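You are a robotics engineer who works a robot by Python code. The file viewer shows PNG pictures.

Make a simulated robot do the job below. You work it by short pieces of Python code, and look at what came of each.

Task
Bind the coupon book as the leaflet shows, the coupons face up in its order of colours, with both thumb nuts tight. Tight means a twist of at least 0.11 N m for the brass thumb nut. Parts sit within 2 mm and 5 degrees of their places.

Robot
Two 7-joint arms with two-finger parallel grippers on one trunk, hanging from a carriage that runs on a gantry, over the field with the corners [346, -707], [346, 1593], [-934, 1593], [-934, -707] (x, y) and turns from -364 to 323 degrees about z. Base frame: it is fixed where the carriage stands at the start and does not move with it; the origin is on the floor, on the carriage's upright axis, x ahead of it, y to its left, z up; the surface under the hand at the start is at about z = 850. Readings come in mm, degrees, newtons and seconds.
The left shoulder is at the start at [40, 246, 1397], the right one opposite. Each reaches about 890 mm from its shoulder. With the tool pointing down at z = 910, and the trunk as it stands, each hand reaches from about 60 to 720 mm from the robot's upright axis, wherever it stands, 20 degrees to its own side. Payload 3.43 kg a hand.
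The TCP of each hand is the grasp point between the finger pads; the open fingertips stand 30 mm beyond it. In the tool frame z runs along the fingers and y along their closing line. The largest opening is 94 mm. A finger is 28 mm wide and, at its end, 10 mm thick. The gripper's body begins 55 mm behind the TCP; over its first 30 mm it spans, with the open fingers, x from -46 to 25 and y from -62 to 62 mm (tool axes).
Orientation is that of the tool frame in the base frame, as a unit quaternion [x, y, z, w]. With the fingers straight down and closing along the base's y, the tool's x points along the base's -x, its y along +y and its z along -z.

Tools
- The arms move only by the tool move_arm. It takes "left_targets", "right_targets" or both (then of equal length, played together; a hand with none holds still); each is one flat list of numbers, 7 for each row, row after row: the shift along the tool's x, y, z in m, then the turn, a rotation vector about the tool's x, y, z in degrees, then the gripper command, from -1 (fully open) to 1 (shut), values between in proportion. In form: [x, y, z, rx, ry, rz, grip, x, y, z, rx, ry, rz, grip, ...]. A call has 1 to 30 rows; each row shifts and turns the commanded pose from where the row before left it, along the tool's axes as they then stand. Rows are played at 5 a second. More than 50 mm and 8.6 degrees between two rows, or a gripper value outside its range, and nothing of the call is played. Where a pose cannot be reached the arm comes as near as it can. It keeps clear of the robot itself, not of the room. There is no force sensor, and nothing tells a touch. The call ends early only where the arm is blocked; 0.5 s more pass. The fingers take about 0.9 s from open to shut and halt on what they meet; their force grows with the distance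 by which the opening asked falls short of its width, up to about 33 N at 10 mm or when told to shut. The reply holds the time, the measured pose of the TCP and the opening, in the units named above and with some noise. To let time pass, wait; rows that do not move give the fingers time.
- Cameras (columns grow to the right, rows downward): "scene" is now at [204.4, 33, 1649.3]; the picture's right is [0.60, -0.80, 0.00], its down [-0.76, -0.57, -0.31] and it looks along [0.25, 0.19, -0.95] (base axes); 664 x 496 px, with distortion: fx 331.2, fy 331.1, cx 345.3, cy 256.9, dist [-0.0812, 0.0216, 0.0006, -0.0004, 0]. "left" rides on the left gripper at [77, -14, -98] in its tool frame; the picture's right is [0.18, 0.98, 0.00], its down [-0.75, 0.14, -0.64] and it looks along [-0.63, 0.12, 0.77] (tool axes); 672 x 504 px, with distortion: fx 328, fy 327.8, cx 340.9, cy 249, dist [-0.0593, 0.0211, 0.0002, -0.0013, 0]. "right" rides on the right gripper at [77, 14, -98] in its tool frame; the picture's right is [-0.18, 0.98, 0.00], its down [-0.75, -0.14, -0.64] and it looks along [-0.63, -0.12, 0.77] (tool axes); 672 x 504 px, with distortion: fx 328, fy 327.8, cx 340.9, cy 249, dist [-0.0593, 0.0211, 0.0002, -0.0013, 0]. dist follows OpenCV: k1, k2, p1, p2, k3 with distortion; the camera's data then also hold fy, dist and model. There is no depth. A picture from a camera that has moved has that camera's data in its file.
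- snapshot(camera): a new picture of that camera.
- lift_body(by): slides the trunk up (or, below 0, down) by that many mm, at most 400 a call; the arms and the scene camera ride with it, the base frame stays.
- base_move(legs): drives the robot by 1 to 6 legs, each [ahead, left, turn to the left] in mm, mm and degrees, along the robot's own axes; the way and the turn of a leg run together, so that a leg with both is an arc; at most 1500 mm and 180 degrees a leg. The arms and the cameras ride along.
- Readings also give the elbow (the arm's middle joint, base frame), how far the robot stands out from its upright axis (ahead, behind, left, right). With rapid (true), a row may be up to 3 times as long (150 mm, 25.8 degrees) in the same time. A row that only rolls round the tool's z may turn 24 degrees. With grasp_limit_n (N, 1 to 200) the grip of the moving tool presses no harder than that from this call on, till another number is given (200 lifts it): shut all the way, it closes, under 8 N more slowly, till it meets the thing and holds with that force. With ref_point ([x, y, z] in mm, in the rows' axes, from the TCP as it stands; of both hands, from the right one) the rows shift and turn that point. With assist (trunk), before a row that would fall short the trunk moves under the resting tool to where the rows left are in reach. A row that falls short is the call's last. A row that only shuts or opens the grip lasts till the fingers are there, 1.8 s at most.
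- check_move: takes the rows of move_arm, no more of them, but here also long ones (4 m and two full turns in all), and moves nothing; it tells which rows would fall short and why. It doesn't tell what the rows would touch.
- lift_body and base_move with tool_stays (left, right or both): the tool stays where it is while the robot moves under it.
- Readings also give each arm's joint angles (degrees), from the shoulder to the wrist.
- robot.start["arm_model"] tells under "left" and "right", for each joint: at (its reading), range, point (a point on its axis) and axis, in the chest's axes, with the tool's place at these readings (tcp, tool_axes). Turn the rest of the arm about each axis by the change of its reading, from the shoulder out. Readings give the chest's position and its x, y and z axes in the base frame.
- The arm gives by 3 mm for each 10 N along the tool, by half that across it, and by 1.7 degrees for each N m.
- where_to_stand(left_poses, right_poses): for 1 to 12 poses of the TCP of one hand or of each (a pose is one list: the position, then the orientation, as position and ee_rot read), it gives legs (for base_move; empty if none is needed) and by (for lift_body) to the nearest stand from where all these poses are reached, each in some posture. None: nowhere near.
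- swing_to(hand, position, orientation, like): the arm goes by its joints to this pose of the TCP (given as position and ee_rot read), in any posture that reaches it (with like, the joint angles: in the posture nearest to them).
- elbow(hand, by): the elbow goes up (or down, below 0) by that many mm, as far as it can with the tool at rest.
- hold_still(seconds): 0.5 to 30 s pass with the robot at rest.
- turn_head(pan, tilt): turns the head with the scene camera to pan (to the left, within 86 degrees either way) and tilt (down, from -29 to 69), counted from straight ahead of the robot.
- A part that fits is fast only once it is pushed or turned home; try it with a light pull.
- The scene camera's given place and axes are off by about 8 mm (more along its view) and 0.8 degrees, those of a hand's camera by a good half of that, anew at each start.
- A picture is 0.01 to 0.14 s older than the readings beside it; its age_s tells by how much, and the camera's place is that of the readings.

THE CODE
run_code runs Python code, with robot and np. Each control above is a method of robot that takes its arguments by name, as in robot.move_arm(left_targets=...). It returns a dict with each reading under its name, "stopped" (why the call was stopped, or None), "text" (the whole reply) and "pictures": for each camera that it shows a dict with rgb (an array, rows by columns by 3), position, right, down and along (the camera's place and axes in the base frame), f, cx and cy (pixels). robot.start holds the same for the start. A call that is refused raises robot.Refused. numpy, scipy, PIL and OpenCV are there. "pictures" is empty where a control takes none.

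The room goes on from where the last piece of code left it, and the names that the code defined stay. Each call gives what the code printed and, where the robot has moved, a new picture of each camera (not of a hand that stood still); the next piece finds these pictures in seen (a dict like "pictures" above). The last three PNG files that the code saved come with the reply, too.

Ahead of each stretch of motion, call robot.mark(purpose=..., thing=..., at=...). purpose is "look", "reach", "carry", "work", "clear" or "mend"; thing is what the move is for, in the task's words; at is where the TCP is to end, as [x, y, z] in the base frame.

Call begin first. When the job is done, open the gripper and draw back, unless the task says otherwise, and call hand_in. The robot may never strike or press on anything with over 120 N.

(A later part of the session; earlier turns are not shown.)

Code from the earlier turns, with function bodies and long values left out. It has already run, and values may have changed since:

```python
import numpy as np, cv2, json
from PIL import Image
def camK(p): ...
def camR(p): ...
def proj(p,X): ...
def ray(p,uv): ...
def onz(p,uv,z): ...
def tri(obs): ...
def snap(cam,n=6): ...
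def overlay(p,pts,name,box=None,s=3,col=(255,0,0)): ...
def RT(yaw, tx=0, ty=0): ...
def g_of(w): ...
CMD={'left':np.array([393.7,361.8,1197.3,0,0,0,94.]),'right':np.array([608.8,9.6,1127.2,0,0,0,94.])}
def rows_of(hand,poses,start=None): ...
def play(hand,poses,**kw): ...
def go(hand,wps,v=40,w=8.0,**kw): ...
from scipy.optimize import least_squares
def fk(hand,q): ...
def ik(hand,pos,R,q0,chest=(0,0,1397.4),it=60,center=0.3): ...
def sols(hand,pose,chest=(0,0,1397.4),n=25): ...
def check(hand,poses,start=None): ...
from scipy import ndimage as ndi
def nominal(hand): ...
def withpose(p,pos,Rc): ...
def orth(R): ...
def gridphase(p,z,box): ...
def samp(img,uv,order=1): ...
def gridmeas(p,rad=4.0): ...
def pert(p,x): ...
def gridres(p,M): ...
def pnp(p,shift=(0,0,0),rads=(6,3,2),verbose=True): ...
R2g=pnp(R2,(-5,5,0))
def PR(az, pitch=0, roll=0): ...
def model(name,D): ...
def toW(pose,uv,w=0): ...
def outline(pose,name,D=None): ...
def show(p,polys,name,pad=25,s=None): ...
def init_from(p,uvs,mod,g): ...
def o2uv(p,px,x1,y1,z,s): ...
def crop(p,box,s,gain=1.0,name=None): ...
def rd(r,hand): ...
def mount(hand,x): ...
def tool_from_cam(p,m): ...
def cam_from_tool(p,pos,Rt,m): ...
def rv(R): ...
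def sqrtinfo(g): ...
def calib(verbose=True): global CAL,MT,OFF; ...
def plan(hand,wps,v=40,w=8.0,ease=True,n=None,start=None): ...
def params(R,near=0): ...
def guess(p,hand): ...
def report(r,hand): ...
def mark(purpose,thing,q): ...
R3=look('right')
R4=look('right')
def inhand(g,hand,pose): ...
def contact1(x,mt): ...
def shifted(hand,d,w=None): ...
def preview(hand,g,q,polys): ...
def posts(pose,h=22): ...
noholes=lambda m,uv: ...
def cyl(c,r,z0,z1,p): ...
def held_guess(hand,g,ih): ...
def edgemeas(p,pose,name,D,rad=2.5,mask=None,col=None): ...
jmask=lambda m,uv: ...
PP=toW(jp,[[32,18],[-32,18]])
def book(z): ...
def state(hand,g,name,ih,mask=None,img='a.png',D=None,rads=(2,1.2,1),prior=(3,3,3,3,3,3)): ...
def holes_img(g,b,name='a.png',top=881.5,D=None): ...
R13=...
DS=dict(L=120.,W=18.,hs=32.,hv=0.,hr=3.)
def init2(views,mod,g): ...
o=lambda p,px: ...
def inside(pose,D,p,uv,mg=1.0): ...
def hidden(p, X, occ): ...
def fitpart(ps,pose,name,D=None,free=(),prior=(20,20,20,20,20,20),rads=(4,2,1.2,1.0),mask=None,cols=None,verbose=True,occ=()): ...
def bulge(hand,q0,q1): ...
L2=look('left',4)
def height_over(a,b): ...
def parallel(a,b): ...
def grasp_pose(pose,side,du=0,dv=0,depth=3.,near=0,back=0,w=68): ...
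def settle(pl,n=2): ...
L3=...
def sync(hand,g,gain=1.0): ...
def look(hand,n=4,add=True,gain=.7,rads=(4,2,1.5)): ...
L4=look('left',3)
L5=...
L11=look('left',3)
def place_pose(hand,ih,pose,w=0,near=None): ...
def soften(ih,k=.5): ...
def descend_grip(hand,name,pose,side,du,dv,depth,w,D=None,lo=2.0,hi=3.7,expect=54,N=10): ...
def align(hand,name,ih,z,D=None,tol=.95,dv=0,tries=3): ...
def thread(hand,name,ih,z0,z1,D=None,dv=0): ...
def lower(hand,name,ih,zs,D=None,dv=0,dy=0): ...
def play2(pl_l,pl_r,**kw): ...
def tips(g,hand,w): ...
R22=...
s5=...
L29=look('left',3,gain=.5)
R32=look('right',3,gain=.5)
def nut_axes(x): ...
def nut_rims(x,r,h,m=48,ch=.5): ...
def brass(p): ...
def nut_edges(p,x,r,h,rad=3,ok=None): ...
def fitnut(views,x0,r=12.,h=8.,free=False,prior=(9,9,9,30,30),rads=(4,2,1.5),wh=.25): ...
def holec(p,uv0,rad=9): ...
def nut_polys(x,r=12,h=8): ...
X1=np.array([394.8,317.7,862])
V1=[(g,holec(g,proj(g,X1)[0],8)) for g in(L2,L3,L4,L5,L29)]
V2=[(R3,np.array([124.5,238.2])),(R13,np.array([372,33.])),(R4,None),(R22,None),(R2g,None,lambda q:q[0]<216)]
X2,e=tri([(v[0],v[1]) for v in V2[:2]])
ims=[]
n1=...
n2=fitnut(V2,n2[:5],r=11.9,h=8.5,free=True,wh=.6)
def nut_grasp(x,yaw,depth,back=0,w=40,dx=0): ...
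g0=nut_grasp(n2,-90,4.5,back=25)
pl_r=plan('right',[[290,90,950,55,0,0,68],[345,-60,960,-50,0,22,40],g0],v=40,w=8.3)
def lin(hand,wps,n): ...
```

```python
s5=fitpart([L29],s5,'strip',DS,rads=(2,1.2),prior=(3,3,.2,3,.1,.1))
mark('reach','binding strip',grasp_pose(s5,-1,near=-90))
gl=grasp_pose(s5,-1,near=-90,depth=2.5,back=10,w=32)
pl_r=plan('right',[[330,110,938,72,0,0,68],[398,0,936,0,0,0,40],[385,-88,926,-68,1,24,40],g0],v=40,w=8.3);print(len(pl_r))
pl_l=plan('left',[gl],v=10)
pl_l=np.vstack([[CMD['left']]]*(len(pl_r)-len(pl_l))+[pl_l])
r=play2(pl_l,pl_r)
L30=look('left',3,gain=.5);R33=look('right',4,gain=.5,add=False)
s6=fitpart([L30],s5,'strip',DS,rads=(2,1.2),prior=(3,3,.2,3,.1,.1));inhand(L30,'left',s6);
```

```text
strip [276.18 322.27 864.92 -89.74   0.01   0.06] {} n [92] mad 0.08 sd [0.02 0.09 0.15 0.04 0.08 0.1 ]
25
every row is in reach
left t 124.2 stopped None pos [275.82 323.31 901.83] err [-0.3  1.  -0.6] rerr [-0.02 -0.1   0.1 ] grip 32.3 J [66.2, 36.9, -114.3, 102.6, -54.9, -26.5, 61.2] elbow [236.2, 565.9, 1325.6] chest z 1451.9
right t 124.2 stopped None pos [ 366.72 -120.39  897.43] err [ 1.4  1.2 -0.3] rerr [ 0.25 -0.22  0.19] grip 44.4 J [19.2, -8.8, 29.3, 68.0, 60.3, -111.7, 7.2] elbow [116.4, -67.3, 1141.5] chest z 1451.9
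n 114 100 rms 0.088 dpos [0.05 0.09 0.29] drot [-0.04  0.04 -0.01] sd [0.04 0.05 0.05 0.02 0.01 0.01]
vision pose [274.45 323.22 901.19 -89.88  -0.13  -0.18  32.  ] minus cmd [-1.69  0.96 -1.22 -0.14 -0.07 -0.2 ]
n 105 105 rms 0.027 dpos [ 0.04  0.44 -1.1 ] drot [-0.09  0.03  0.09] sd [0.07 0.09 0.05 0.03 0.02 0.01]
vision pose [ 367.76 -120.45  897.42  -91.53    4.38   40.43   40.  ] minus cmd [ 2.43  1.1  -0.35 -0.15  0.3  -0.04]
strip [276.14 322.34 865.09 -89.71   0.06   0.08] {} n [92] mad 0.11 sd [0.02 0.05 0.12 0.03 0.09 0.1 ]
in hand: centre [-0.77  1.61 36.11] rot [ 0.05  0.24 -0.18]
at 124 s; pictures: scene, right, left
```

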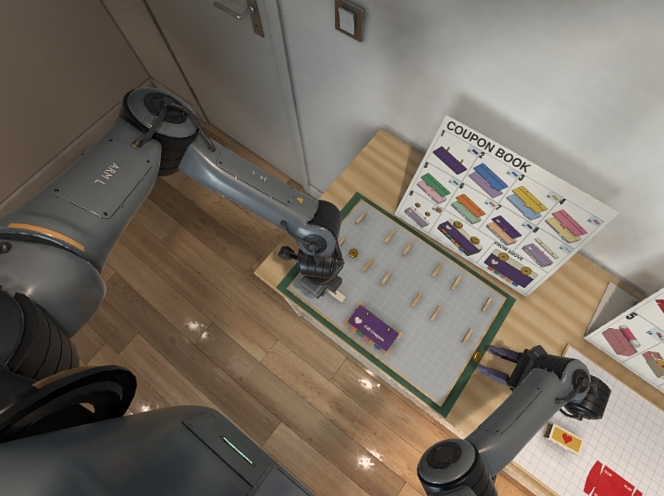

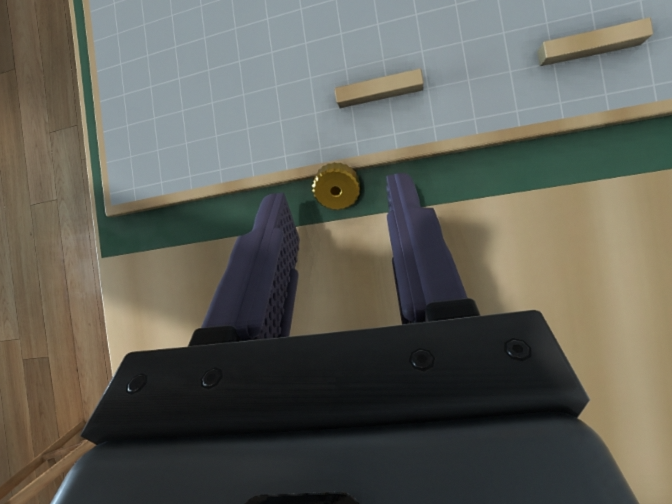

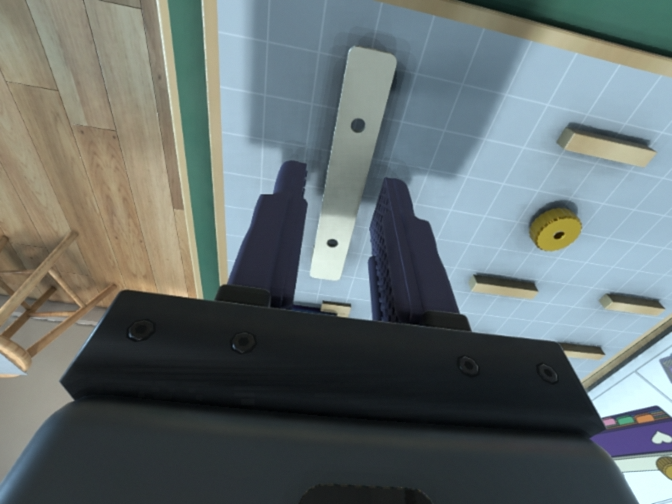

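```python
L31,s7,ih=descend_grip('left','strip',np.r_[s6[:2],865,s6[3],0,0],-1,0,0,2.4,32,D=DS,lo=1.7,hi=3.1,expect=18)
ih[0][1]=0
def sbook(z): return book(z)+[18,0,0,0,0,0]
q=place_pose('left',soften(ih,0),sbook(890),near=-90);mark('carry','binding strip',q-[0,0,16,0,0,0,0])
pl=plan('left',[shifted('left',[0,0,-16]),CMD['left']+[1,-22,31,0,0,0,0],q+[0,12,5,0,0,0,0],q],v=28,w=8.2)
res=check('left',list(pl)+[q-[0,0,18,0,0,0,0]])
if 'every row' in res['text']:
    r=play('left',settle(pl,1));L32=look('left',3,gain=.55)
    b4,ih=state('left',L32,'strip',ih,img='b.png',D=DS,prior=(3,3,3,3,3,.5))
```

```text
left t 125.5 stopped None pos [275.82 322.61 893.83] err [-0.3  0.3  1.2] rerr [-0.08 -0.08  0.13] grip 32.3 J [65.4, 36.3, -114.5, 101.0, -53.9, -26.4, 60.1] elbow [234.8, 563.5, 1320.4] chest z 1451.9
n 94 85 rms 0.093 dpos [-0.33 -0.08 -1.08] drot [-0.03  0.08 -0.03] sd [0.04 0.05 0.04 0.02 0.01 0.01]
vision pose [276.08 322.96 893.02 -89.88  -0.13  -0.18  32.  ] minus cmd [-0.06  0.62  0.42 -0.17 -0.13 -0.18]
strip [276.17 322.35 865.05 -89.72   0.09   0.02] {} n [92] mad 0.12 sd [0.02 0.05 0.11 0.03 0.1  0.15]
in hand: centre [-0.53  0.03 27.96] rot [ 0.11  0.27 -0.16]
left t 127.6 stopped None pos [275.62 323.01 893.83] err [-0.5  0.4  1. ] rerr [ 0.07  0.41 -0.2 ] grip 17.3 J [65.4, 36.1, -114.3, 100.8, -54.4, -26.3, 60.8] elbow [236.1, 560.3, 1319.7] chest z 1451.9
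every row is in reach
left t 130.0 stopped None pos [282.92 162.61 918.63] err [ 0.9 -0.3  0.7] rerr [-0.16  0.11 -0.31] grip 17.3 J [65.2, 12.0, -108.7, 90.9, -65.9, -24.7, 77.3] elbow [280.1, 429.3, 1298.1] chest z 1451.0
n 130 120 rms 0.075 dpos [-0.71 -0.07 -0.51] drot [-0.1  -0.01  0.06] sd [0.04 0.06 0.07 0.02 0.01 0.01]
vision pose [282.93 161.88 918.15 -89.94  -0.14  -0.22   0.  ] minus cmd [ 0.91 -1.05  0.19  0.21 -0.14  0.05]
strip [282.78 161.12 891.51 -90.     0.17  -0.21] {} n [66] mad 0.12 sd [0.04 0.07 0.18 0.04 0.15 0.52]
in hand: centre [-0.66 -0.21 26.64] rot [0.35 0.4  0.06]
holes minus posts [ 0.76 -1.15  0.77 -1.15] z [891.41 891.61]
at 130 s; pictures: scene, left, b.png
```

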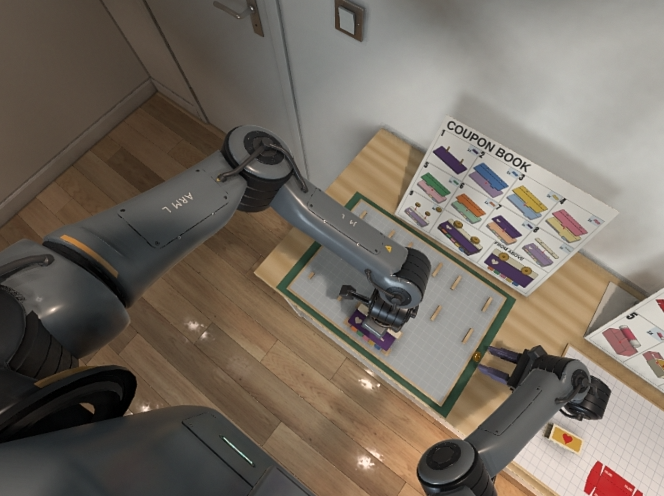

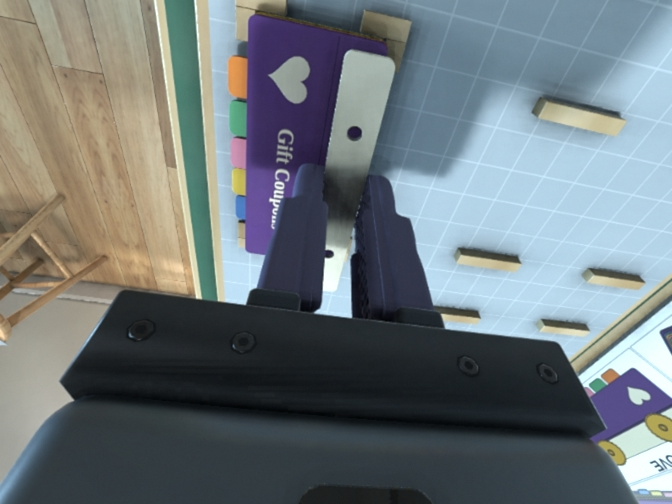

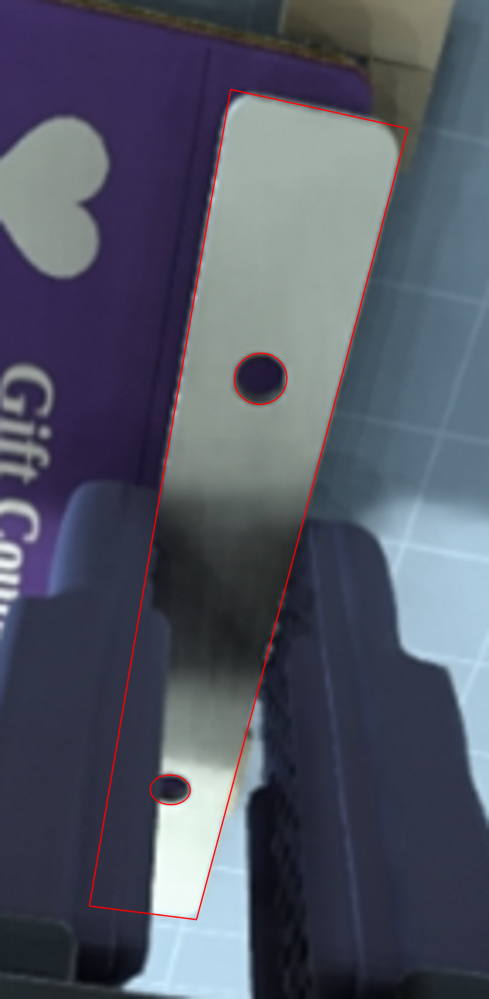

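```python
smask=lambda m,uv:(m[1]<0 and m[0]>-18 and m[4]<2) or (m[4]==0 and -18<m[0]<22) or (m[4]==2 and m[0]>0 and m[1]<-1)
for g in (L32,L5):
    x=fitpart([g],held_guess('left',g,(np.array([-.3,0,27.8]),ih[1])),'strip',DS,rads=(2,1.2,1),prior=(3,3,3,3,3,.3),mask=smask);inhand(g,'left',x)
x=fitpart([L31],s7,'strip',DS,rads=(2,1.2,1),prior=(3,3,3,3,3,.3),mask=smask);inhand(L31,'left',x)
for g in(L31,L32): print(holec(g,(355,132),10),holec(g,(329,253),6))
Image.fromarray(np.hstack([crop(L31,(290,40,410,300),4,1.2),crop(L32,(290,40,410,300),4,1.2)])).save('a.png')
```

```text
strip [282.77 161.13 891.56 -90.     0.19  -0.29] {} n [56] mad 0.11 sd [0.04 0.07 0.18 0.04 0.15 0.31]
in hand: centre [-0.65 -0.22 26.6 ] rot [0.43 0.41 0.07]
strip [277.86 326.52 880.83 -90.29   0.28  -0.03] {} n [56] mad 0.13 sd [0.04 0.08 0.19 0.04 0.17 0.31]
in hand: centre [ 0.27 -0.16 26.45] rot [0.26 0.42 0.02]
strip [276.15 322.39 865.16 -89.71   0.2    0.06] {} n [57] mad 0.1 sd [0.03 0.07 0.17 0.04 0.14 0.3 ]
in hand: centre [-0.49  0.01 27.85] rot [ 0.07  0.38 -0.17]
[354.36 131.09] [328.37 251.98]
[354.08 132.94] [326.92 253.21]
at 130 s; pictures: a.png
```

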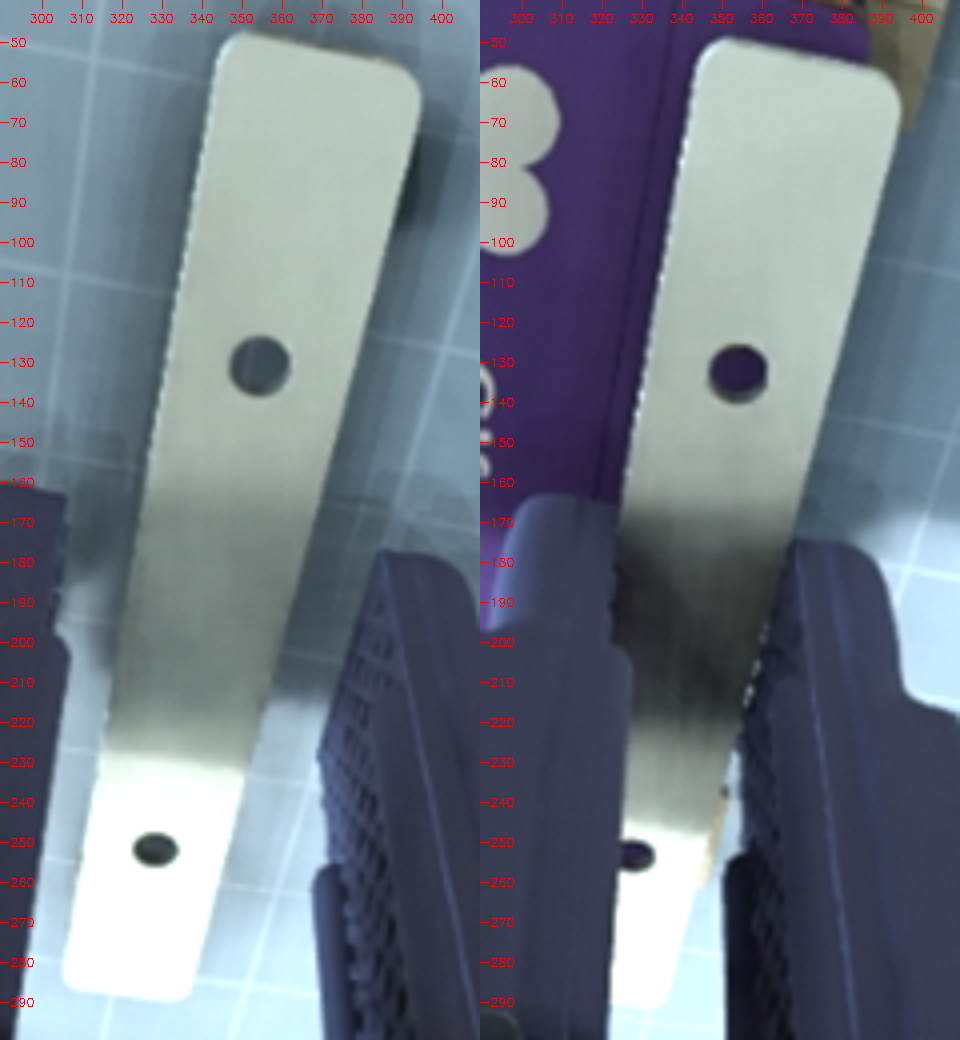

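```python
def sstate(g,ih,mask=smask):
    return state('left',g,'strip',ih,img=None,D=DS,prior=(1,1,1,1,1,.3),mask=mask)
b4,ih=sstate(L32,ih)
ok=False
for k in range(3):
    q=place_pose('left',soften(ih,0),sbook(886.6-.3*k))
    r=play('left',settle(plan('left',[q],v=4,ease=False),1));L33=look('left',3,gain=.55)
    b4,ih=sstate(L33,ih)
    if np.linalg.norm((toW(b4,[[32,0],[-32,0]])-PP)[:,:2],axis=1).max()<.95: ok=True;break
if ok:
    r=play('left',[place_pose('left',soften(ih,0),sbook(z)) for z in(885.3,884,882,879.5,877.5)]);L34=look('left',3,gain=.5)
    b4,ih2=sstate(L34,ih,lambda m,uv:m[4]==2 or smask(m,uv));holes_img(L34,b4,top=882,D=DS)
```

```text
strip [282.77 161.13 891.56 -90.     0.19  -0.29] {} n [56] mad 0.11 sd [0.04 0.07 0.17 0.04 0.15 0.31]
in hand: centre [-0.64 -0.22 26.6 ] rot [0.43 0.42 0.07]
holes minus posts [ 0.75 -1.14  0.77 -1.14] z [891.45 891.67]
left t 131.3 stopped None pos [283.82 163.51 913.03] err [ 1.6  0.4 -0.2] rerr [ 0.24 -0.15 -0.08] grip 17.3 J [64.7, 12.3, -108.9, 90.1, -65.0, -24.3, 76.1] elbow [276.7, 429.2, 1297.3] chest z 1451.0
n 128 119 rms 0.056 dpos [ 0.16  0.55 -0.57] drot [-0.11  0.06 -0.02] sd [0.04 0.05 0.06 0.02 0.01 0.01]
vision pose [283.24 163.21 912.69 -89.89   0.28  -0.51   0.  ] minus cmd [ 1.01  0.1  -0.5   0.03  0.28 -0.1 ]
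strip [282.92 162.26 885.98 -89.95  -0.15  -0.74] {} n [57] mad 0.12 sd [0.03 0.09 0.19 0.04 0.15 0.3 ]
in hand: centre [-0.7  -0.19 26.72] rot [0.46 0.36 0.05]
holes minus posts [ 0.93 -0.01  0.89 -0.01] z [886.06 885.89]
left t 133.0 stopped None pos [282.12 164.21 903.83] err [-0.1  1.1 -0.4] rerr [-0.24  0.12  0.07] grip 17.3 J [64.7, 11.6, -110.5, 89.3, -63.5, -24.6, 76.2] elbow [282.5, 425.0, 1295.1] chest z 1451.1
n 111 103 rms 0.056 dpos [-0.59  0.72 -0.26] drot [-0.13  0.1  -0.01] sd [0.04 0.06 0.07 0.02 0.01 0.01]
vision pose [281.15 163.78 904.4  -89.9   -0.11  -0.22   0.  ] minus cmd [-1.05  0.64  0.18  0.03 -0.11  0.14]
strip [281.   162.97 877.61 -90.04  -0.18  -0.35] {} n [32] mad 0.08 sd [0.04 0.09 0.22 0.04 0.17 0.3 ]
in hand: centre [-0.7  -0.2  26.78] rot [0.47 0.04 0.13]
holes minus posts [-1.04  0.7  -0.98  0.7 ] z [877.72 877.51]
at 133 s; pictures: scene, left, a.png
```

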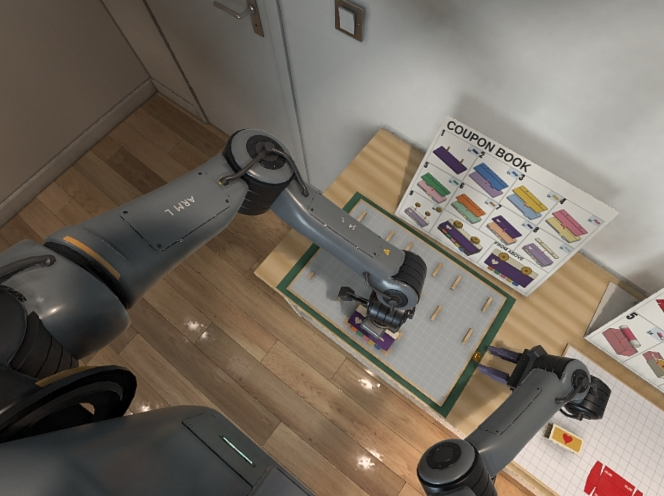

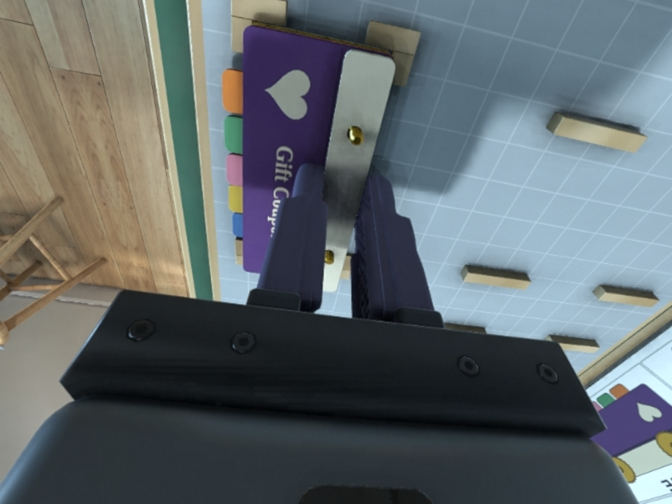

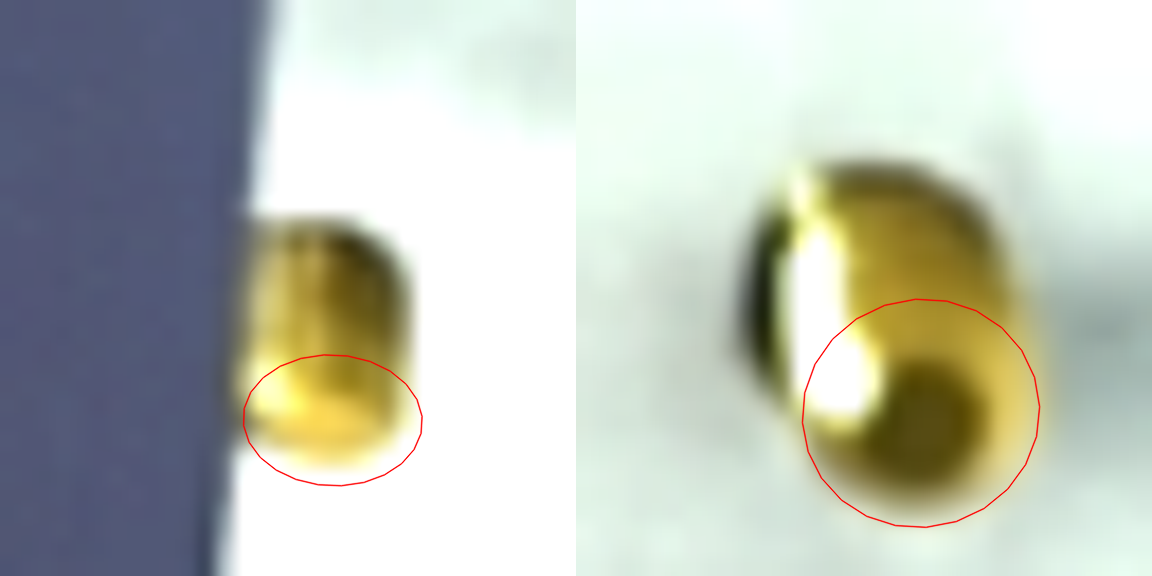

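```python
r=play('left',[place_pose('left',soften(ih,0),sbook(z)) for z in(877,876,875,874.5)]);L35=look('left',3,gain=.5)
b4,ih2=sstate(L35,ih,lambda m,uv:m[4]==2 or smask(m,uv))
```

```text
left t 134.7 stopped None pos [282.82 163.21 901.63] err [0.6 0.1 0.4] rerr [-0.24  0.12  0.07] grip 17.3 J [64.4, 11.4, -110.6, 88.5, -63.2, -24.5, 75.6] elbow [279.0, 424.1, 1294.8] chest z 1451.1
n 105 97 rms 0.049 dpos [ 0.52  0.17 -0.88] drot [-0.05  0.03 -0.01] sd [0.04 0.06 0.07 0.02 0.02 0.01]
vision pose [282.48 163.24 901.26 -89.9   -0.12  -0.21   0.  ] minus cmd [ 0.28  0.1   0.05  0.04 -0.12  0.15]
strip [282.35 162.33 874.36 -90.01  -0.05  -0.36] {} n [32] mad 0.08 sd [0.04 0.09 0.22 0.05 0.18 0.3 ]
in hand: centre [-0.81 -0.19 26.9 ] rot [0.48 0.16 0.11]
holes minus posts [0.32 0.06 0.35 0.06] z [874.39 874.33]
at 135 s; pictures: scene, left
```

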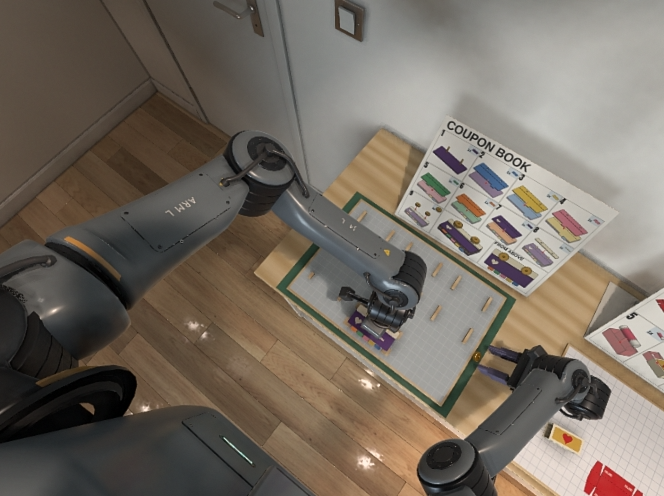

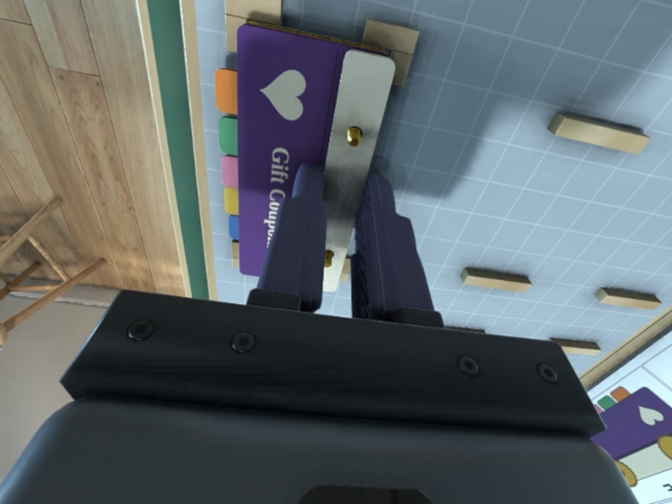

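```python
mark('clear','binding strip',CMD['left']+[0,0,28,0,0,0,0])
b=CMD['left']+[0,0,0,0,0,0,0];b[6]=38
r=play('left',[b,b+[0,0,6,0,0,0,0],b+[0,0,16,0,0,0,0],b+[0,0,24,0,0,0,0]])
L36=look('left',4,gain=.5)
x=fitpart([L36],sbook(874),'strip',DS,mask=noholes,rads=(2,1.2),prior=(3,3,3,3,1,.3))
xc=fitpart([L36],book(871),'cover',mask=lambda m,uv:m[4]==2 or m[1]>6,rads=(2,1.2),prior=(3,3,3,3,.2,.2))
ims=[]
for g in(L36,R32):
  for k in(0,1):
    uv=proj(g,np.r_[PP[k,:2],880])[0].round().astype(int);g2=dict(g);g2['rgb']=np.clip(g['rgb']*(1.1 if g is L36 else 1.8),0,255).astype(np.uint8)
    overlay(g2,cyl(PP[k],2.5,874,881,g)+cyl(PP[k],1.4,882,882,g)[:1],'a.png',(uv[0]-16,uv[1]-16,uv[0]+16,uv[1]+16),16);ims.append(np.array(Image.open('a.png')))
Image.fromarray(np.vstack([np.hstack(ims[:2]),np.hstack(ims[2:])])).save('a.png');print(PP)
```

```text
left t 136.6 stopped None pos [282.92 162.51 926.03] err [ 0.6 -0.7  0.8] rerr [-0.18  0.04  0.09] grip 38.3 J [66.2, 12.2, -108.9, 92.0, -66.4, -24.1, 78.3] elbow [283.1, 430.0, 1305.1] chest z 1451.1
n 133 125 rms 0.061 dpos [-0.58 -0.24  0.31] drot [-0.15  0.12 -0.01] sd [0.05 0.06 0.06 0.02 0.01 0.01]
vision pose [283.81 162.76 924.84 -89.89  -0.13  -0.2   38.  ] minus cmd [ 1.46 -0.43 -0.4   0.03 -0.07  0.09]
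strip [282.5  162.07 873.74 -89.97   0.13  -0.01] {} n [63] mad 0.07 sd [0.03 0.08 0.26 0.04 0.21 0.3 ]
cover [263.48 162.35 870.39 -89.88   0.02   0.01] {} n [28] mad 0.04 sd [0.09 0.07 0.37 0.08 0.2  0.2 ]
[[282.02 130.27 857.57]
 [282.   194.27 857.58]]
at 137 s; pictures: scene, right, left, a.png
```

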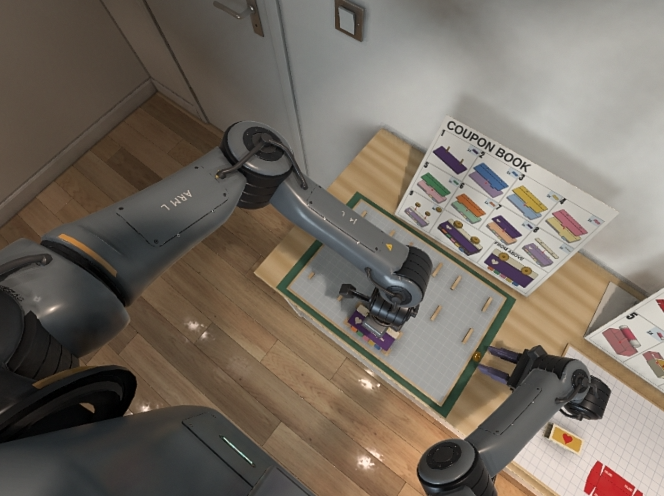

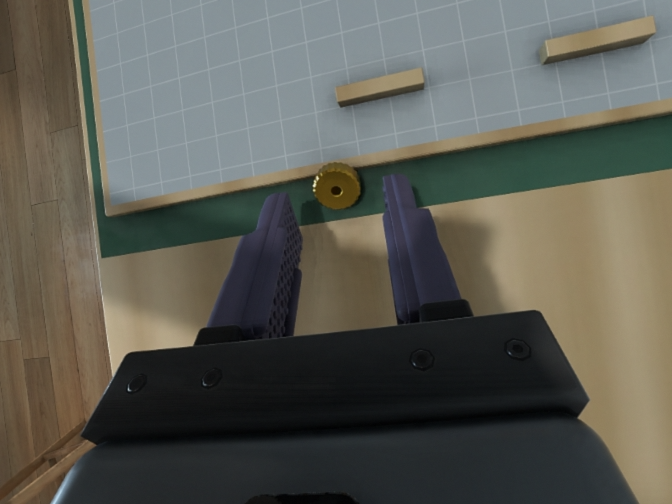

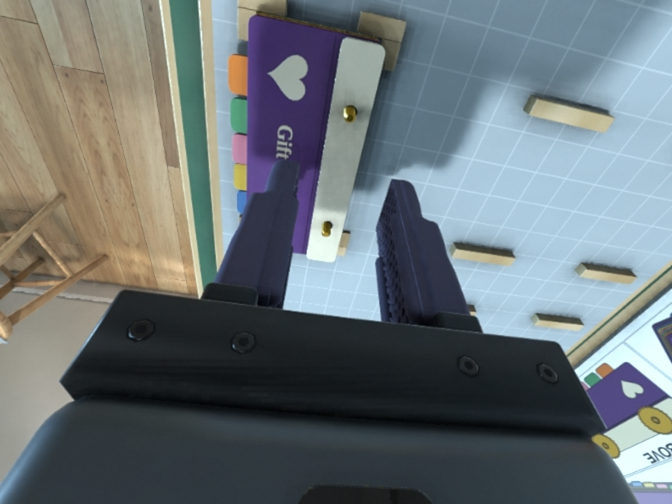

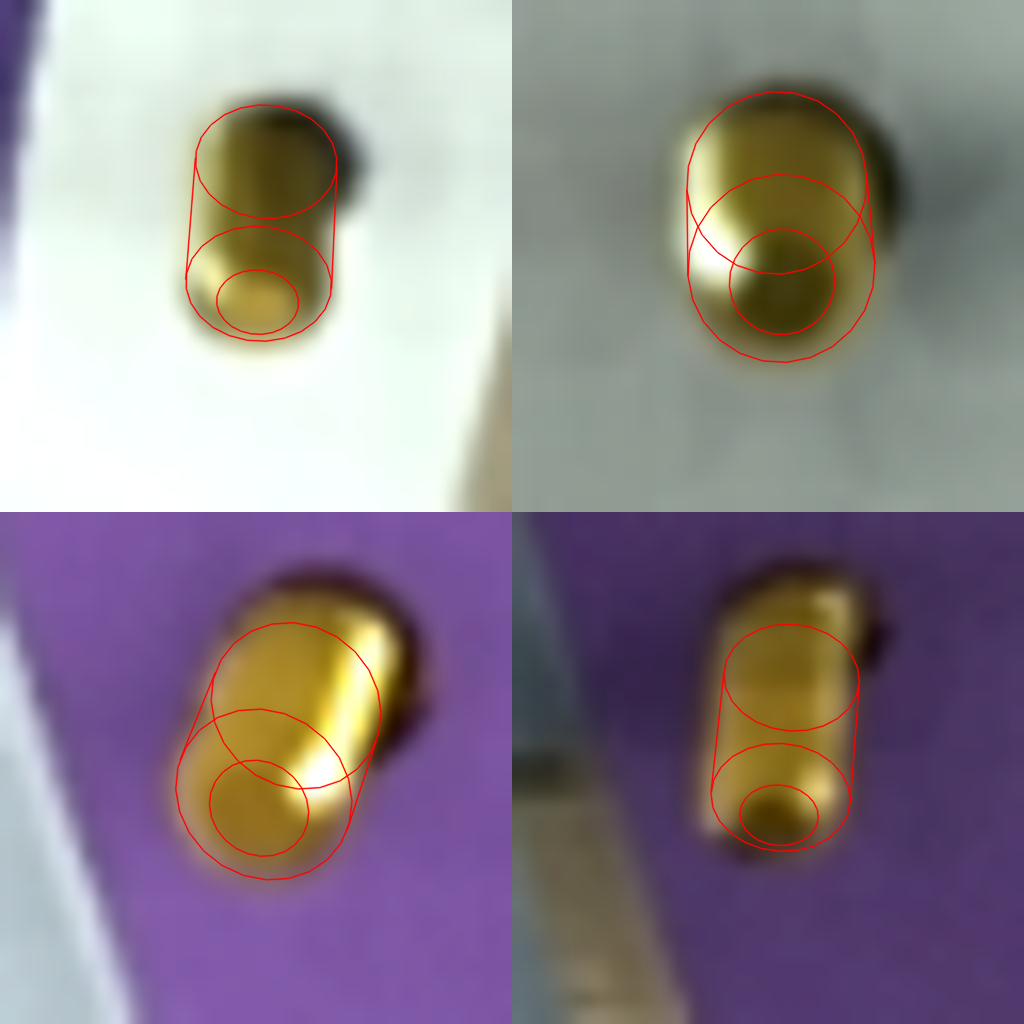

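```python
n1=fitnut(V1+[(L30,holec(L30,proj(L30,n1[:3])[0],8)),(L31,holec(L31,proj(L31,n1[:3])[0],8))],np.r_[n1[:3],0,0],r=11.8,h=8.5,prior=(9,9,9,.1,.1),free=True)
n1[3:5]=0
mark('reach','thumb nut',nut_grasp(n1,-20,7))
g1=nut_grasp(n1,-20,7,back=16,w=38)
pl=plan('left',[[330,230,932,-62,0,0,38],g1+[-5,-8,9,-4,0,0,0],g1],v=30,w=8.2)
res=check('left',list(pl)+[nut_grasp(n1,-20,7),g1,[282,194,925,-12,0,0,0]]+[[282,194,912,y,0,0,0] for y in np.linspace(-12,-325,10)])
if 'every row' in res['text']:
    r=play('left',settle(pl,1));L37=look('left',3,gain=.5)
    n1b=fitnut([(L37,holec(L37,proj(L37,n1[:3])[0],10))],n1[:5],r=n1[5],h=n1[6],prior=(3,3,.2,.1,.1))
    show(L37,nut_polys(n1b,*n1b[5:]),'a.png')
```

```text
nut [393.29 319.38 865.54   0.05  -0.05  11.67   8.69] n [54, 55, 57, 60, 60, 60, 60] mad 0.36 sd [0.06 0.05 0.11 0.12 0.12 0.03 0.13]
every row is in reach
left t 139.3 stopped None pos [392.12 316.81 904.63] err [-1.2 -2.6  0.1] rerr [-0.09  0.13  0.04] grip 38.3 J [61.8, 29.6, -97.6, 78.9, -63.6, -19.7, 115.9] elbow [249.0, 526.2, 1300.8] chest z 1451.0
n 141 133 rms 0.079 dpos [-0.19 -0.31  0.33] drot [-0.06 -0.01  0.08] sd [0.05 0.04 0.03 0.01 0.02 0.01]
vision pose [391.97 317.28 903.75 -19.98  -0.06   0.09  38.  ] minus cmd [-1.32 -2.1  -0.79  0.02 -0.06  0.09]
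nut [393.39 319.38 865.67   0.    -0.01  11.67   8.69] n [56] mad 0.39 sd [0.14 0.07 0.23 0.1  0.1  0.01 0.01]
at 139 s; pictures: scene, left, a.png
```

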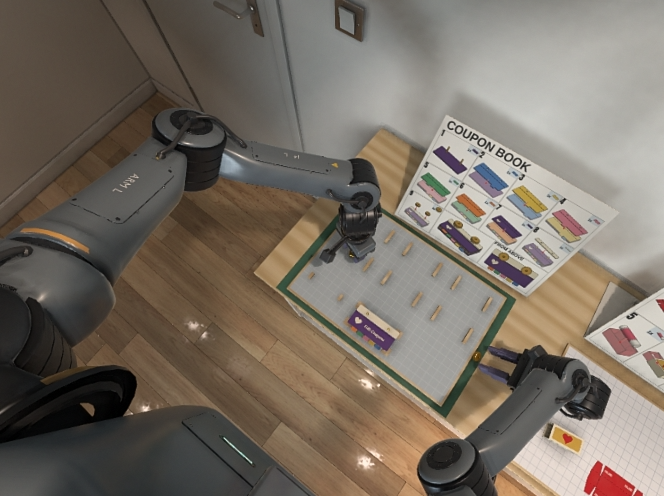

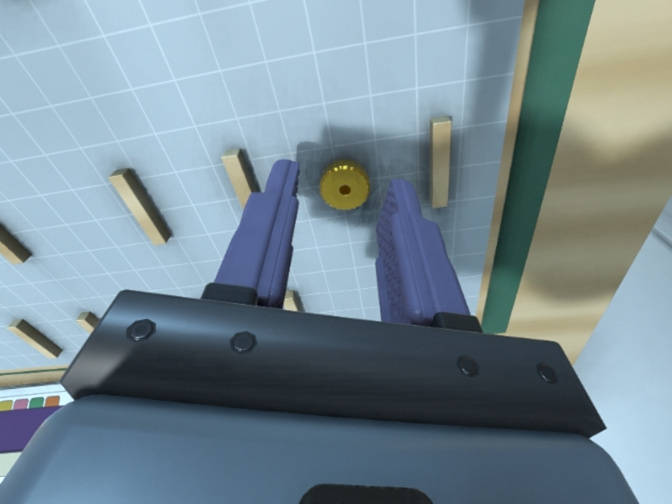

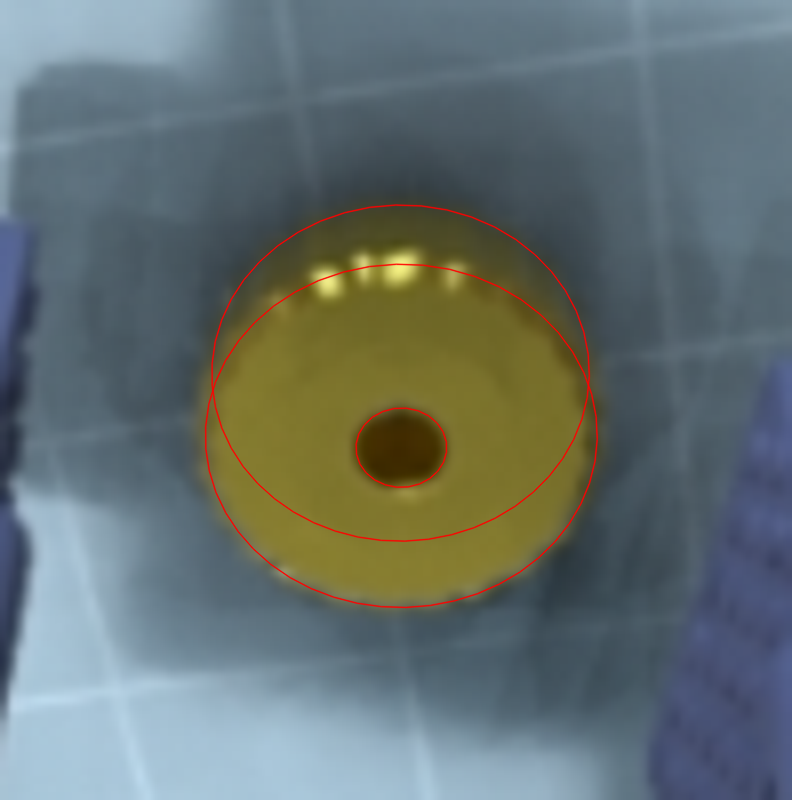

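```python
def nut_in_hand(g,hand,x):
    pos,R=tool_from_cam(g,MT[hand]);t=R.T@(x[:3]-pos);n=R.T@nut_axes(x)[2];print('nut in hand',t,'axis lean',np.degrees(n[:2]));return t
q=nut_grasp(n1,-20,7.3,w=38)
r=play('left',settle(plan('left',[q],v=6),1));L38=look('left',3,gain=.5)
n1b=fitnut([(L38,holec(L38,proj(L38,n1[:3])[0],11))],n1[:5],r=n1[5],h=n1[6],prior=(3,3,.1,.1,.1))
t=nut_in_hand(L38,'left',n1b)
```

```text
left t 140.3 stopped None pos [393.02 321.21 888.23] err [-0.3  1.8 -0. ] rerr [-0.09  0.13  0.04] grip 38.3 J [60.5, 28.8, -98.1, 75.9, -61.6, -19.5, 113.7] elbow [246.8, 520.9, 1296.5] chest z 1451.0
n 109 102 rms 0.073 dpos [-1.12 -0.6  -0.48] drot [-0.02 -0.04  0.02] sd [0.04 0.03 0.03 0.01 0.02 0.01]
vision pose [393.16 320.51 887.64 -19.98  -0.14   0.1   38.  ] minus cmd [-0.13  1.14 -0.6   0.02 -0.14  0.1 ]
nut [393.42 319.31 865.75  -0.    -0.01  11.69   8.69] n [59] mad 0.7 sd [0.19 0.07 0.3  0.1  0.1  0.03 0.01]
nut in hand [-0.7  -1.1  21.88] axis lean [0.1  0.13]
at 140 s; pictures: scene, left
```

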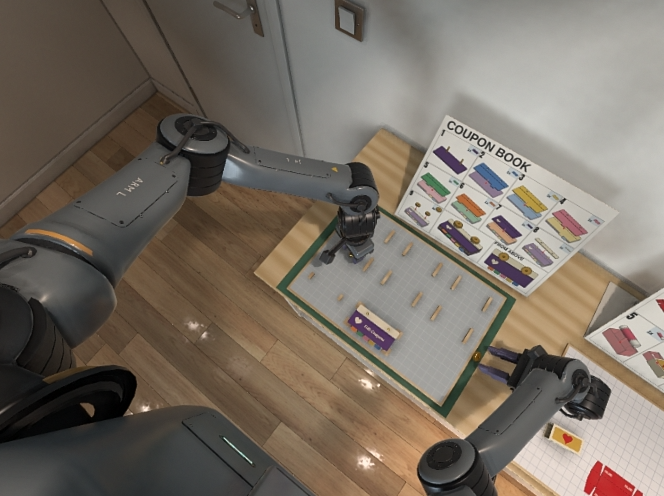

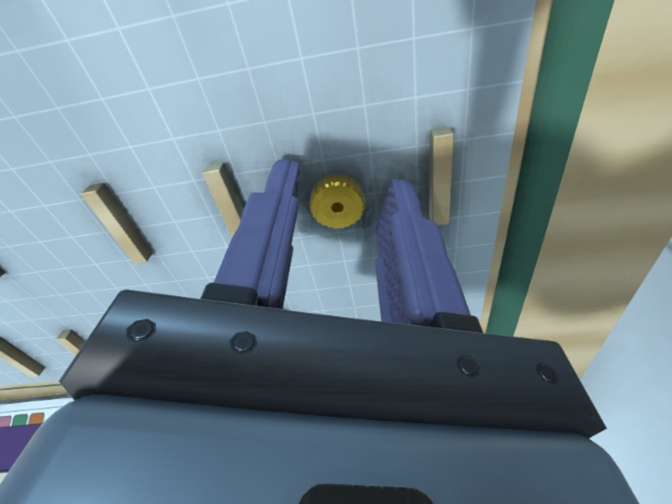

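```python
a=shifted('left',[-.35,-.5,0]);b=a.copy();b[6]=0
r=play('left',[a,b],grasp_limit_n=10);L39=look('left',3,gain=.5)
def held_nut(g,hand,t0,zprior=.3):
    pos,R=tool_from_cam(g,MT[hand]);X=pos+R@t0;n=-R[:,2]
    x=fitnut([(g,holec(g,proj(g,X)[0],11))],np.r_[X,np.degrees(np.arctan(n[:2]/n[2]))],r=11.75,h=8.6,prior=(3,3,zprior,.5,.5))
    return x,nut_in_hand(g,hand,x)
x,t=held_nut(L39,'left',np.array([-.3,0,22.]),.1)
if 21.5<r['left_grip_width']<25:
    yaw=-14;q=np.r_[np.r_[PP[1,:2],900]-RT(yaw)@t,yaw,0,0,0];mark('carry','thumb nut',q-[0,0,8,0,0,0,0])
    pl=plan('left',[shifted('left',[0,0,-20]),CMD['left']+[-25,-28,39,1,0,0,0],q+[9,10,5,0,0,0,0],q],v=28,w=8.2)
    res=check('left',pl)
    if 'every row' in res['text']:
        r=play('left',settle(pl,1));L40=look('left',3,gain=.55)
        x,t2=held_nut(L40,'left',t);print('nut minus post',x[:2]-PP[1,:2])
        show(L40,nut_polys(x,*x[5:])+cyl(PP[1],2.5,874,882,L40),'a.png')
```

```text
left t 142.2 stopped None pos [393.12 318.61 890.13] err [-0.3 -0.7  2.2] rerr [-0.03  0.08  0.04] grip 23.4 J [60.6, 28.7, -98.0, 76.0, -61.8, -19.5, 113.9] elbow [244.1, 523.2, 1292.2] chest z 1451.0
n 117 111 rms 0.081 dpos [ 0.76 -0.8   1.34] drot [-0.09 -0.02 -0.01] sd [0.04 0.03 0.03 0.01 0.02 0.01]
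vision pose [393.24 318.93 888.68 -19.99  -0.1    0.09   0.  ] minus cmd [-0.14 -0.43  0.74 -0.   -0.03  0.03]
nut [392.68 319.02 866.67   0.2   -0.41  11.75   8.6 ] n [51] mad 0.44 sd [0.1  0.07 0.1  0.5  0.57 0.01 0.01]
nut in hand [ 0.52 -0.14 22.01] axis lean [-0.25 -0.22]
every row is in reach
left t 144.2 stopped None pos [283.82 196.61 922.63] err [1.3 2.3 0.6] rerr [-0.01 -0.11 -0.11] grip 23.0 J [56.8, 20.0, -96.3, 93.9, -73.3, -32.3, 146.5] elbow [252.2, 474.2, 1268.3] chest z 1450.5
n 223 212 rms 0.106 dpos [-1.58 -1.15  0.06] drot [-0.07 -0.16 -0.04] sd [0.03 0.03 0.02 0.01 0.01 0.  ]
vision pose [283.21 196.57 921.83 -13.92   0.05  -0.19   0.  ] minus cmd [ 0.67  2.28 -0.18  0.08  0.05 -0.19]
nut [284.11 196.49 897.33   0.84  -0.16  11.75   8.6 ] n [49] mad 0.52 sd [0.34 0.07 0.61 1.3  0.55 0.01 0.01]
nut in hand [-0.81  0.16 24.5 ] axis lean [-1.04 -0.01]
nut minus post [2.11 2.22]
at 144 s; pictures: scene, left, a.png
```

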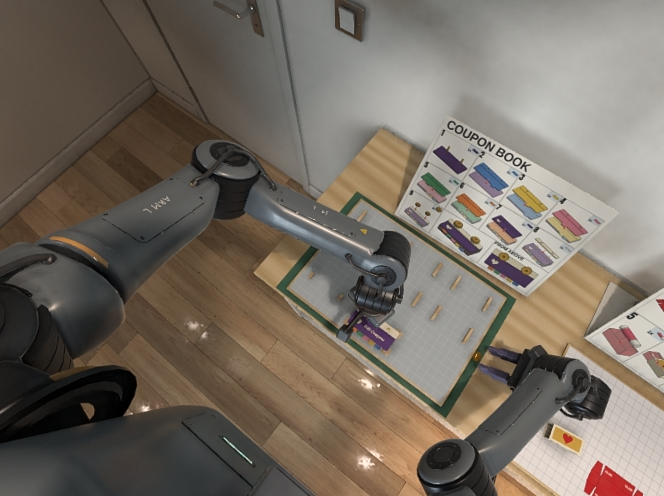

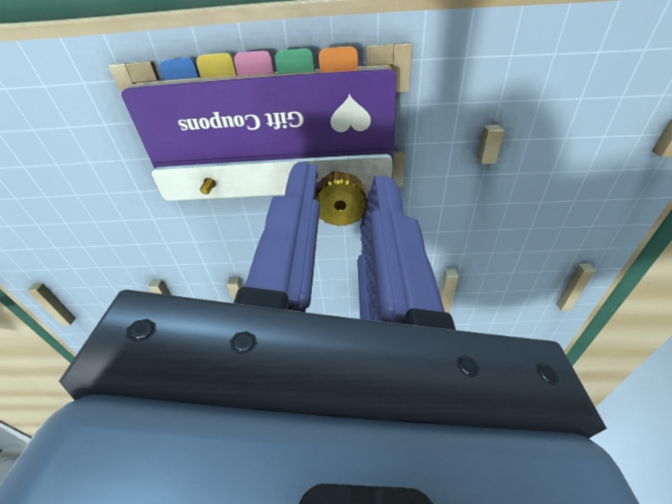

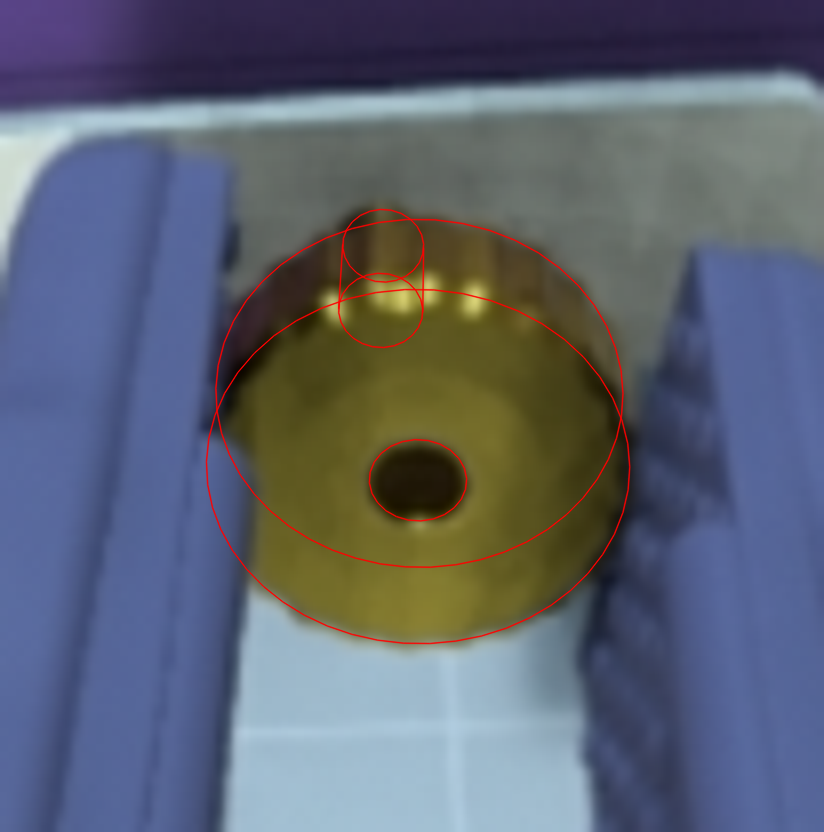

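```python
def nut_xy(g,hand,tz,t0=(0,0)):
    pos,R=tool_from_cam(g,MT[hand]);uv=holec(g,proj(g,pos+R@[t0[0],t0[1],tz+.4])[0],11);d=R.T@ray(g,uv)[0];c=R.T@(g['position']-pos)
    t=c+d*(tz+.4-c[2])/d[2];t[2]=tz;X=pos+R@t;print('hole px',uv,'in hand',t,'top',X);return t,X
nut_xy(L39,'left',23);t,X=nut_xy(L40,'left',23)
for k in range(3):
    q=np.r_[np.r_[PP[1,:2],894.9]-RT(yaw)@t,yaw,0,0,0]
    r=play('left',settle(plan('left',[q],v=4,ease=False),1));L41=look('left',3,gain=.55)
    t,X=nut_xy(L41,'left',23);print('off',X[:2]-PP[1,:2])
    if np.linalg.norm(X[:2]-PP[1,:2])<.8:break
```

```text
hole px [339.54 204.91] in hand [-0.29 -0.02 23.  ] top [393.49 318.86 865.68]
hole px [339.64 204.82] in hand [-0.23  0.01 23.  ] top [283.51 196.49 898.83]
left t 145.2 stopped None pos [282.12 193.41 918.23] err [ 0.3 -0.9  0.3] rerr [ 0.1  -0.13  0.01] grip 23.0 J [56.5, 19.7, -96.5, 93.4, -72.8, -32.5, 146.1] elbow [250.0, 469.4, 1266.5] chest z 1451.3
n 218 206 rms 0.104 dpos [ 0.32 -0.78  0.96] drot [-0.14  0.   -0.03] sd [0.03 0.03 0.02 0.01 0.01 0.  ]
vision pose [281.85 194.66 918.6  -13.99   0.15  -0.18   0.  ] minus cmd [ 0.08  0.35  0.7   0.01  0.15 -0.18]
hole px [339.61 204.84] in hand [-0.24  0.   23.  ] top [282.14 194.53 895.6 ]
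off [0.14 0.26]
at 145 s; pictures: scene, left
```

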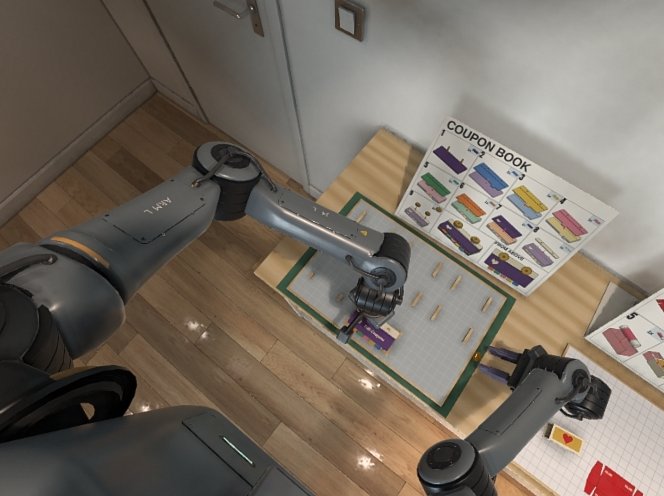

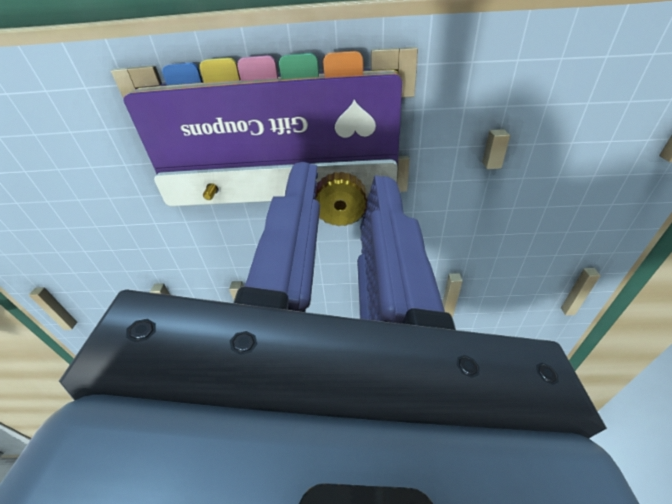

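```python
mark('work','thumb nut: screw it onto the left post',[282,194.3,909])
q0=np.r_[np.r_[PP[1,:2],894.5]-RT(yaw)@t,yaw,0,0,0]
r=play('left',[q0-[0,0,d,0,0,0,0] for d in(0,1,2,3,3)]);L42=look('left',3,gain=0)
t2,X=nut_xy(L42,'left',23);print('off',X[:2]-PP[1,:2])
```

```text
left t 146.3 stopped None pos [281.92 194.31 915.43] err [ 0.2 -0.   0.9] rerr [ 0.11 -0.01  0.01] grip 23.0 J [56.2, 19.6, -96.6, 92.8, -72.3, -32.5, 145.5] elbow [249.6, 468.3, 1265.5] chest z 1451.3
n 213 202 rms 0.102 dpos [-0.27 -0.57  0.25] drot [-0.07 -0.11 -0.03] sd [0.03 0.03 0.02 0.   0.01 0.  ]
vision pose [282.46 194.44 915.38 -13.98   0.12  -0.17   0.  ] minus cmd [ 0.69  0.12  0.88  0.02  0.12 -0.17]
hole px [339.61 204.81] in hand [-0.23 -0.   23.  ] top [282.74 194.33 892.38]
off [0.74 0.06]
at 146 s; pictures: scene, left
```

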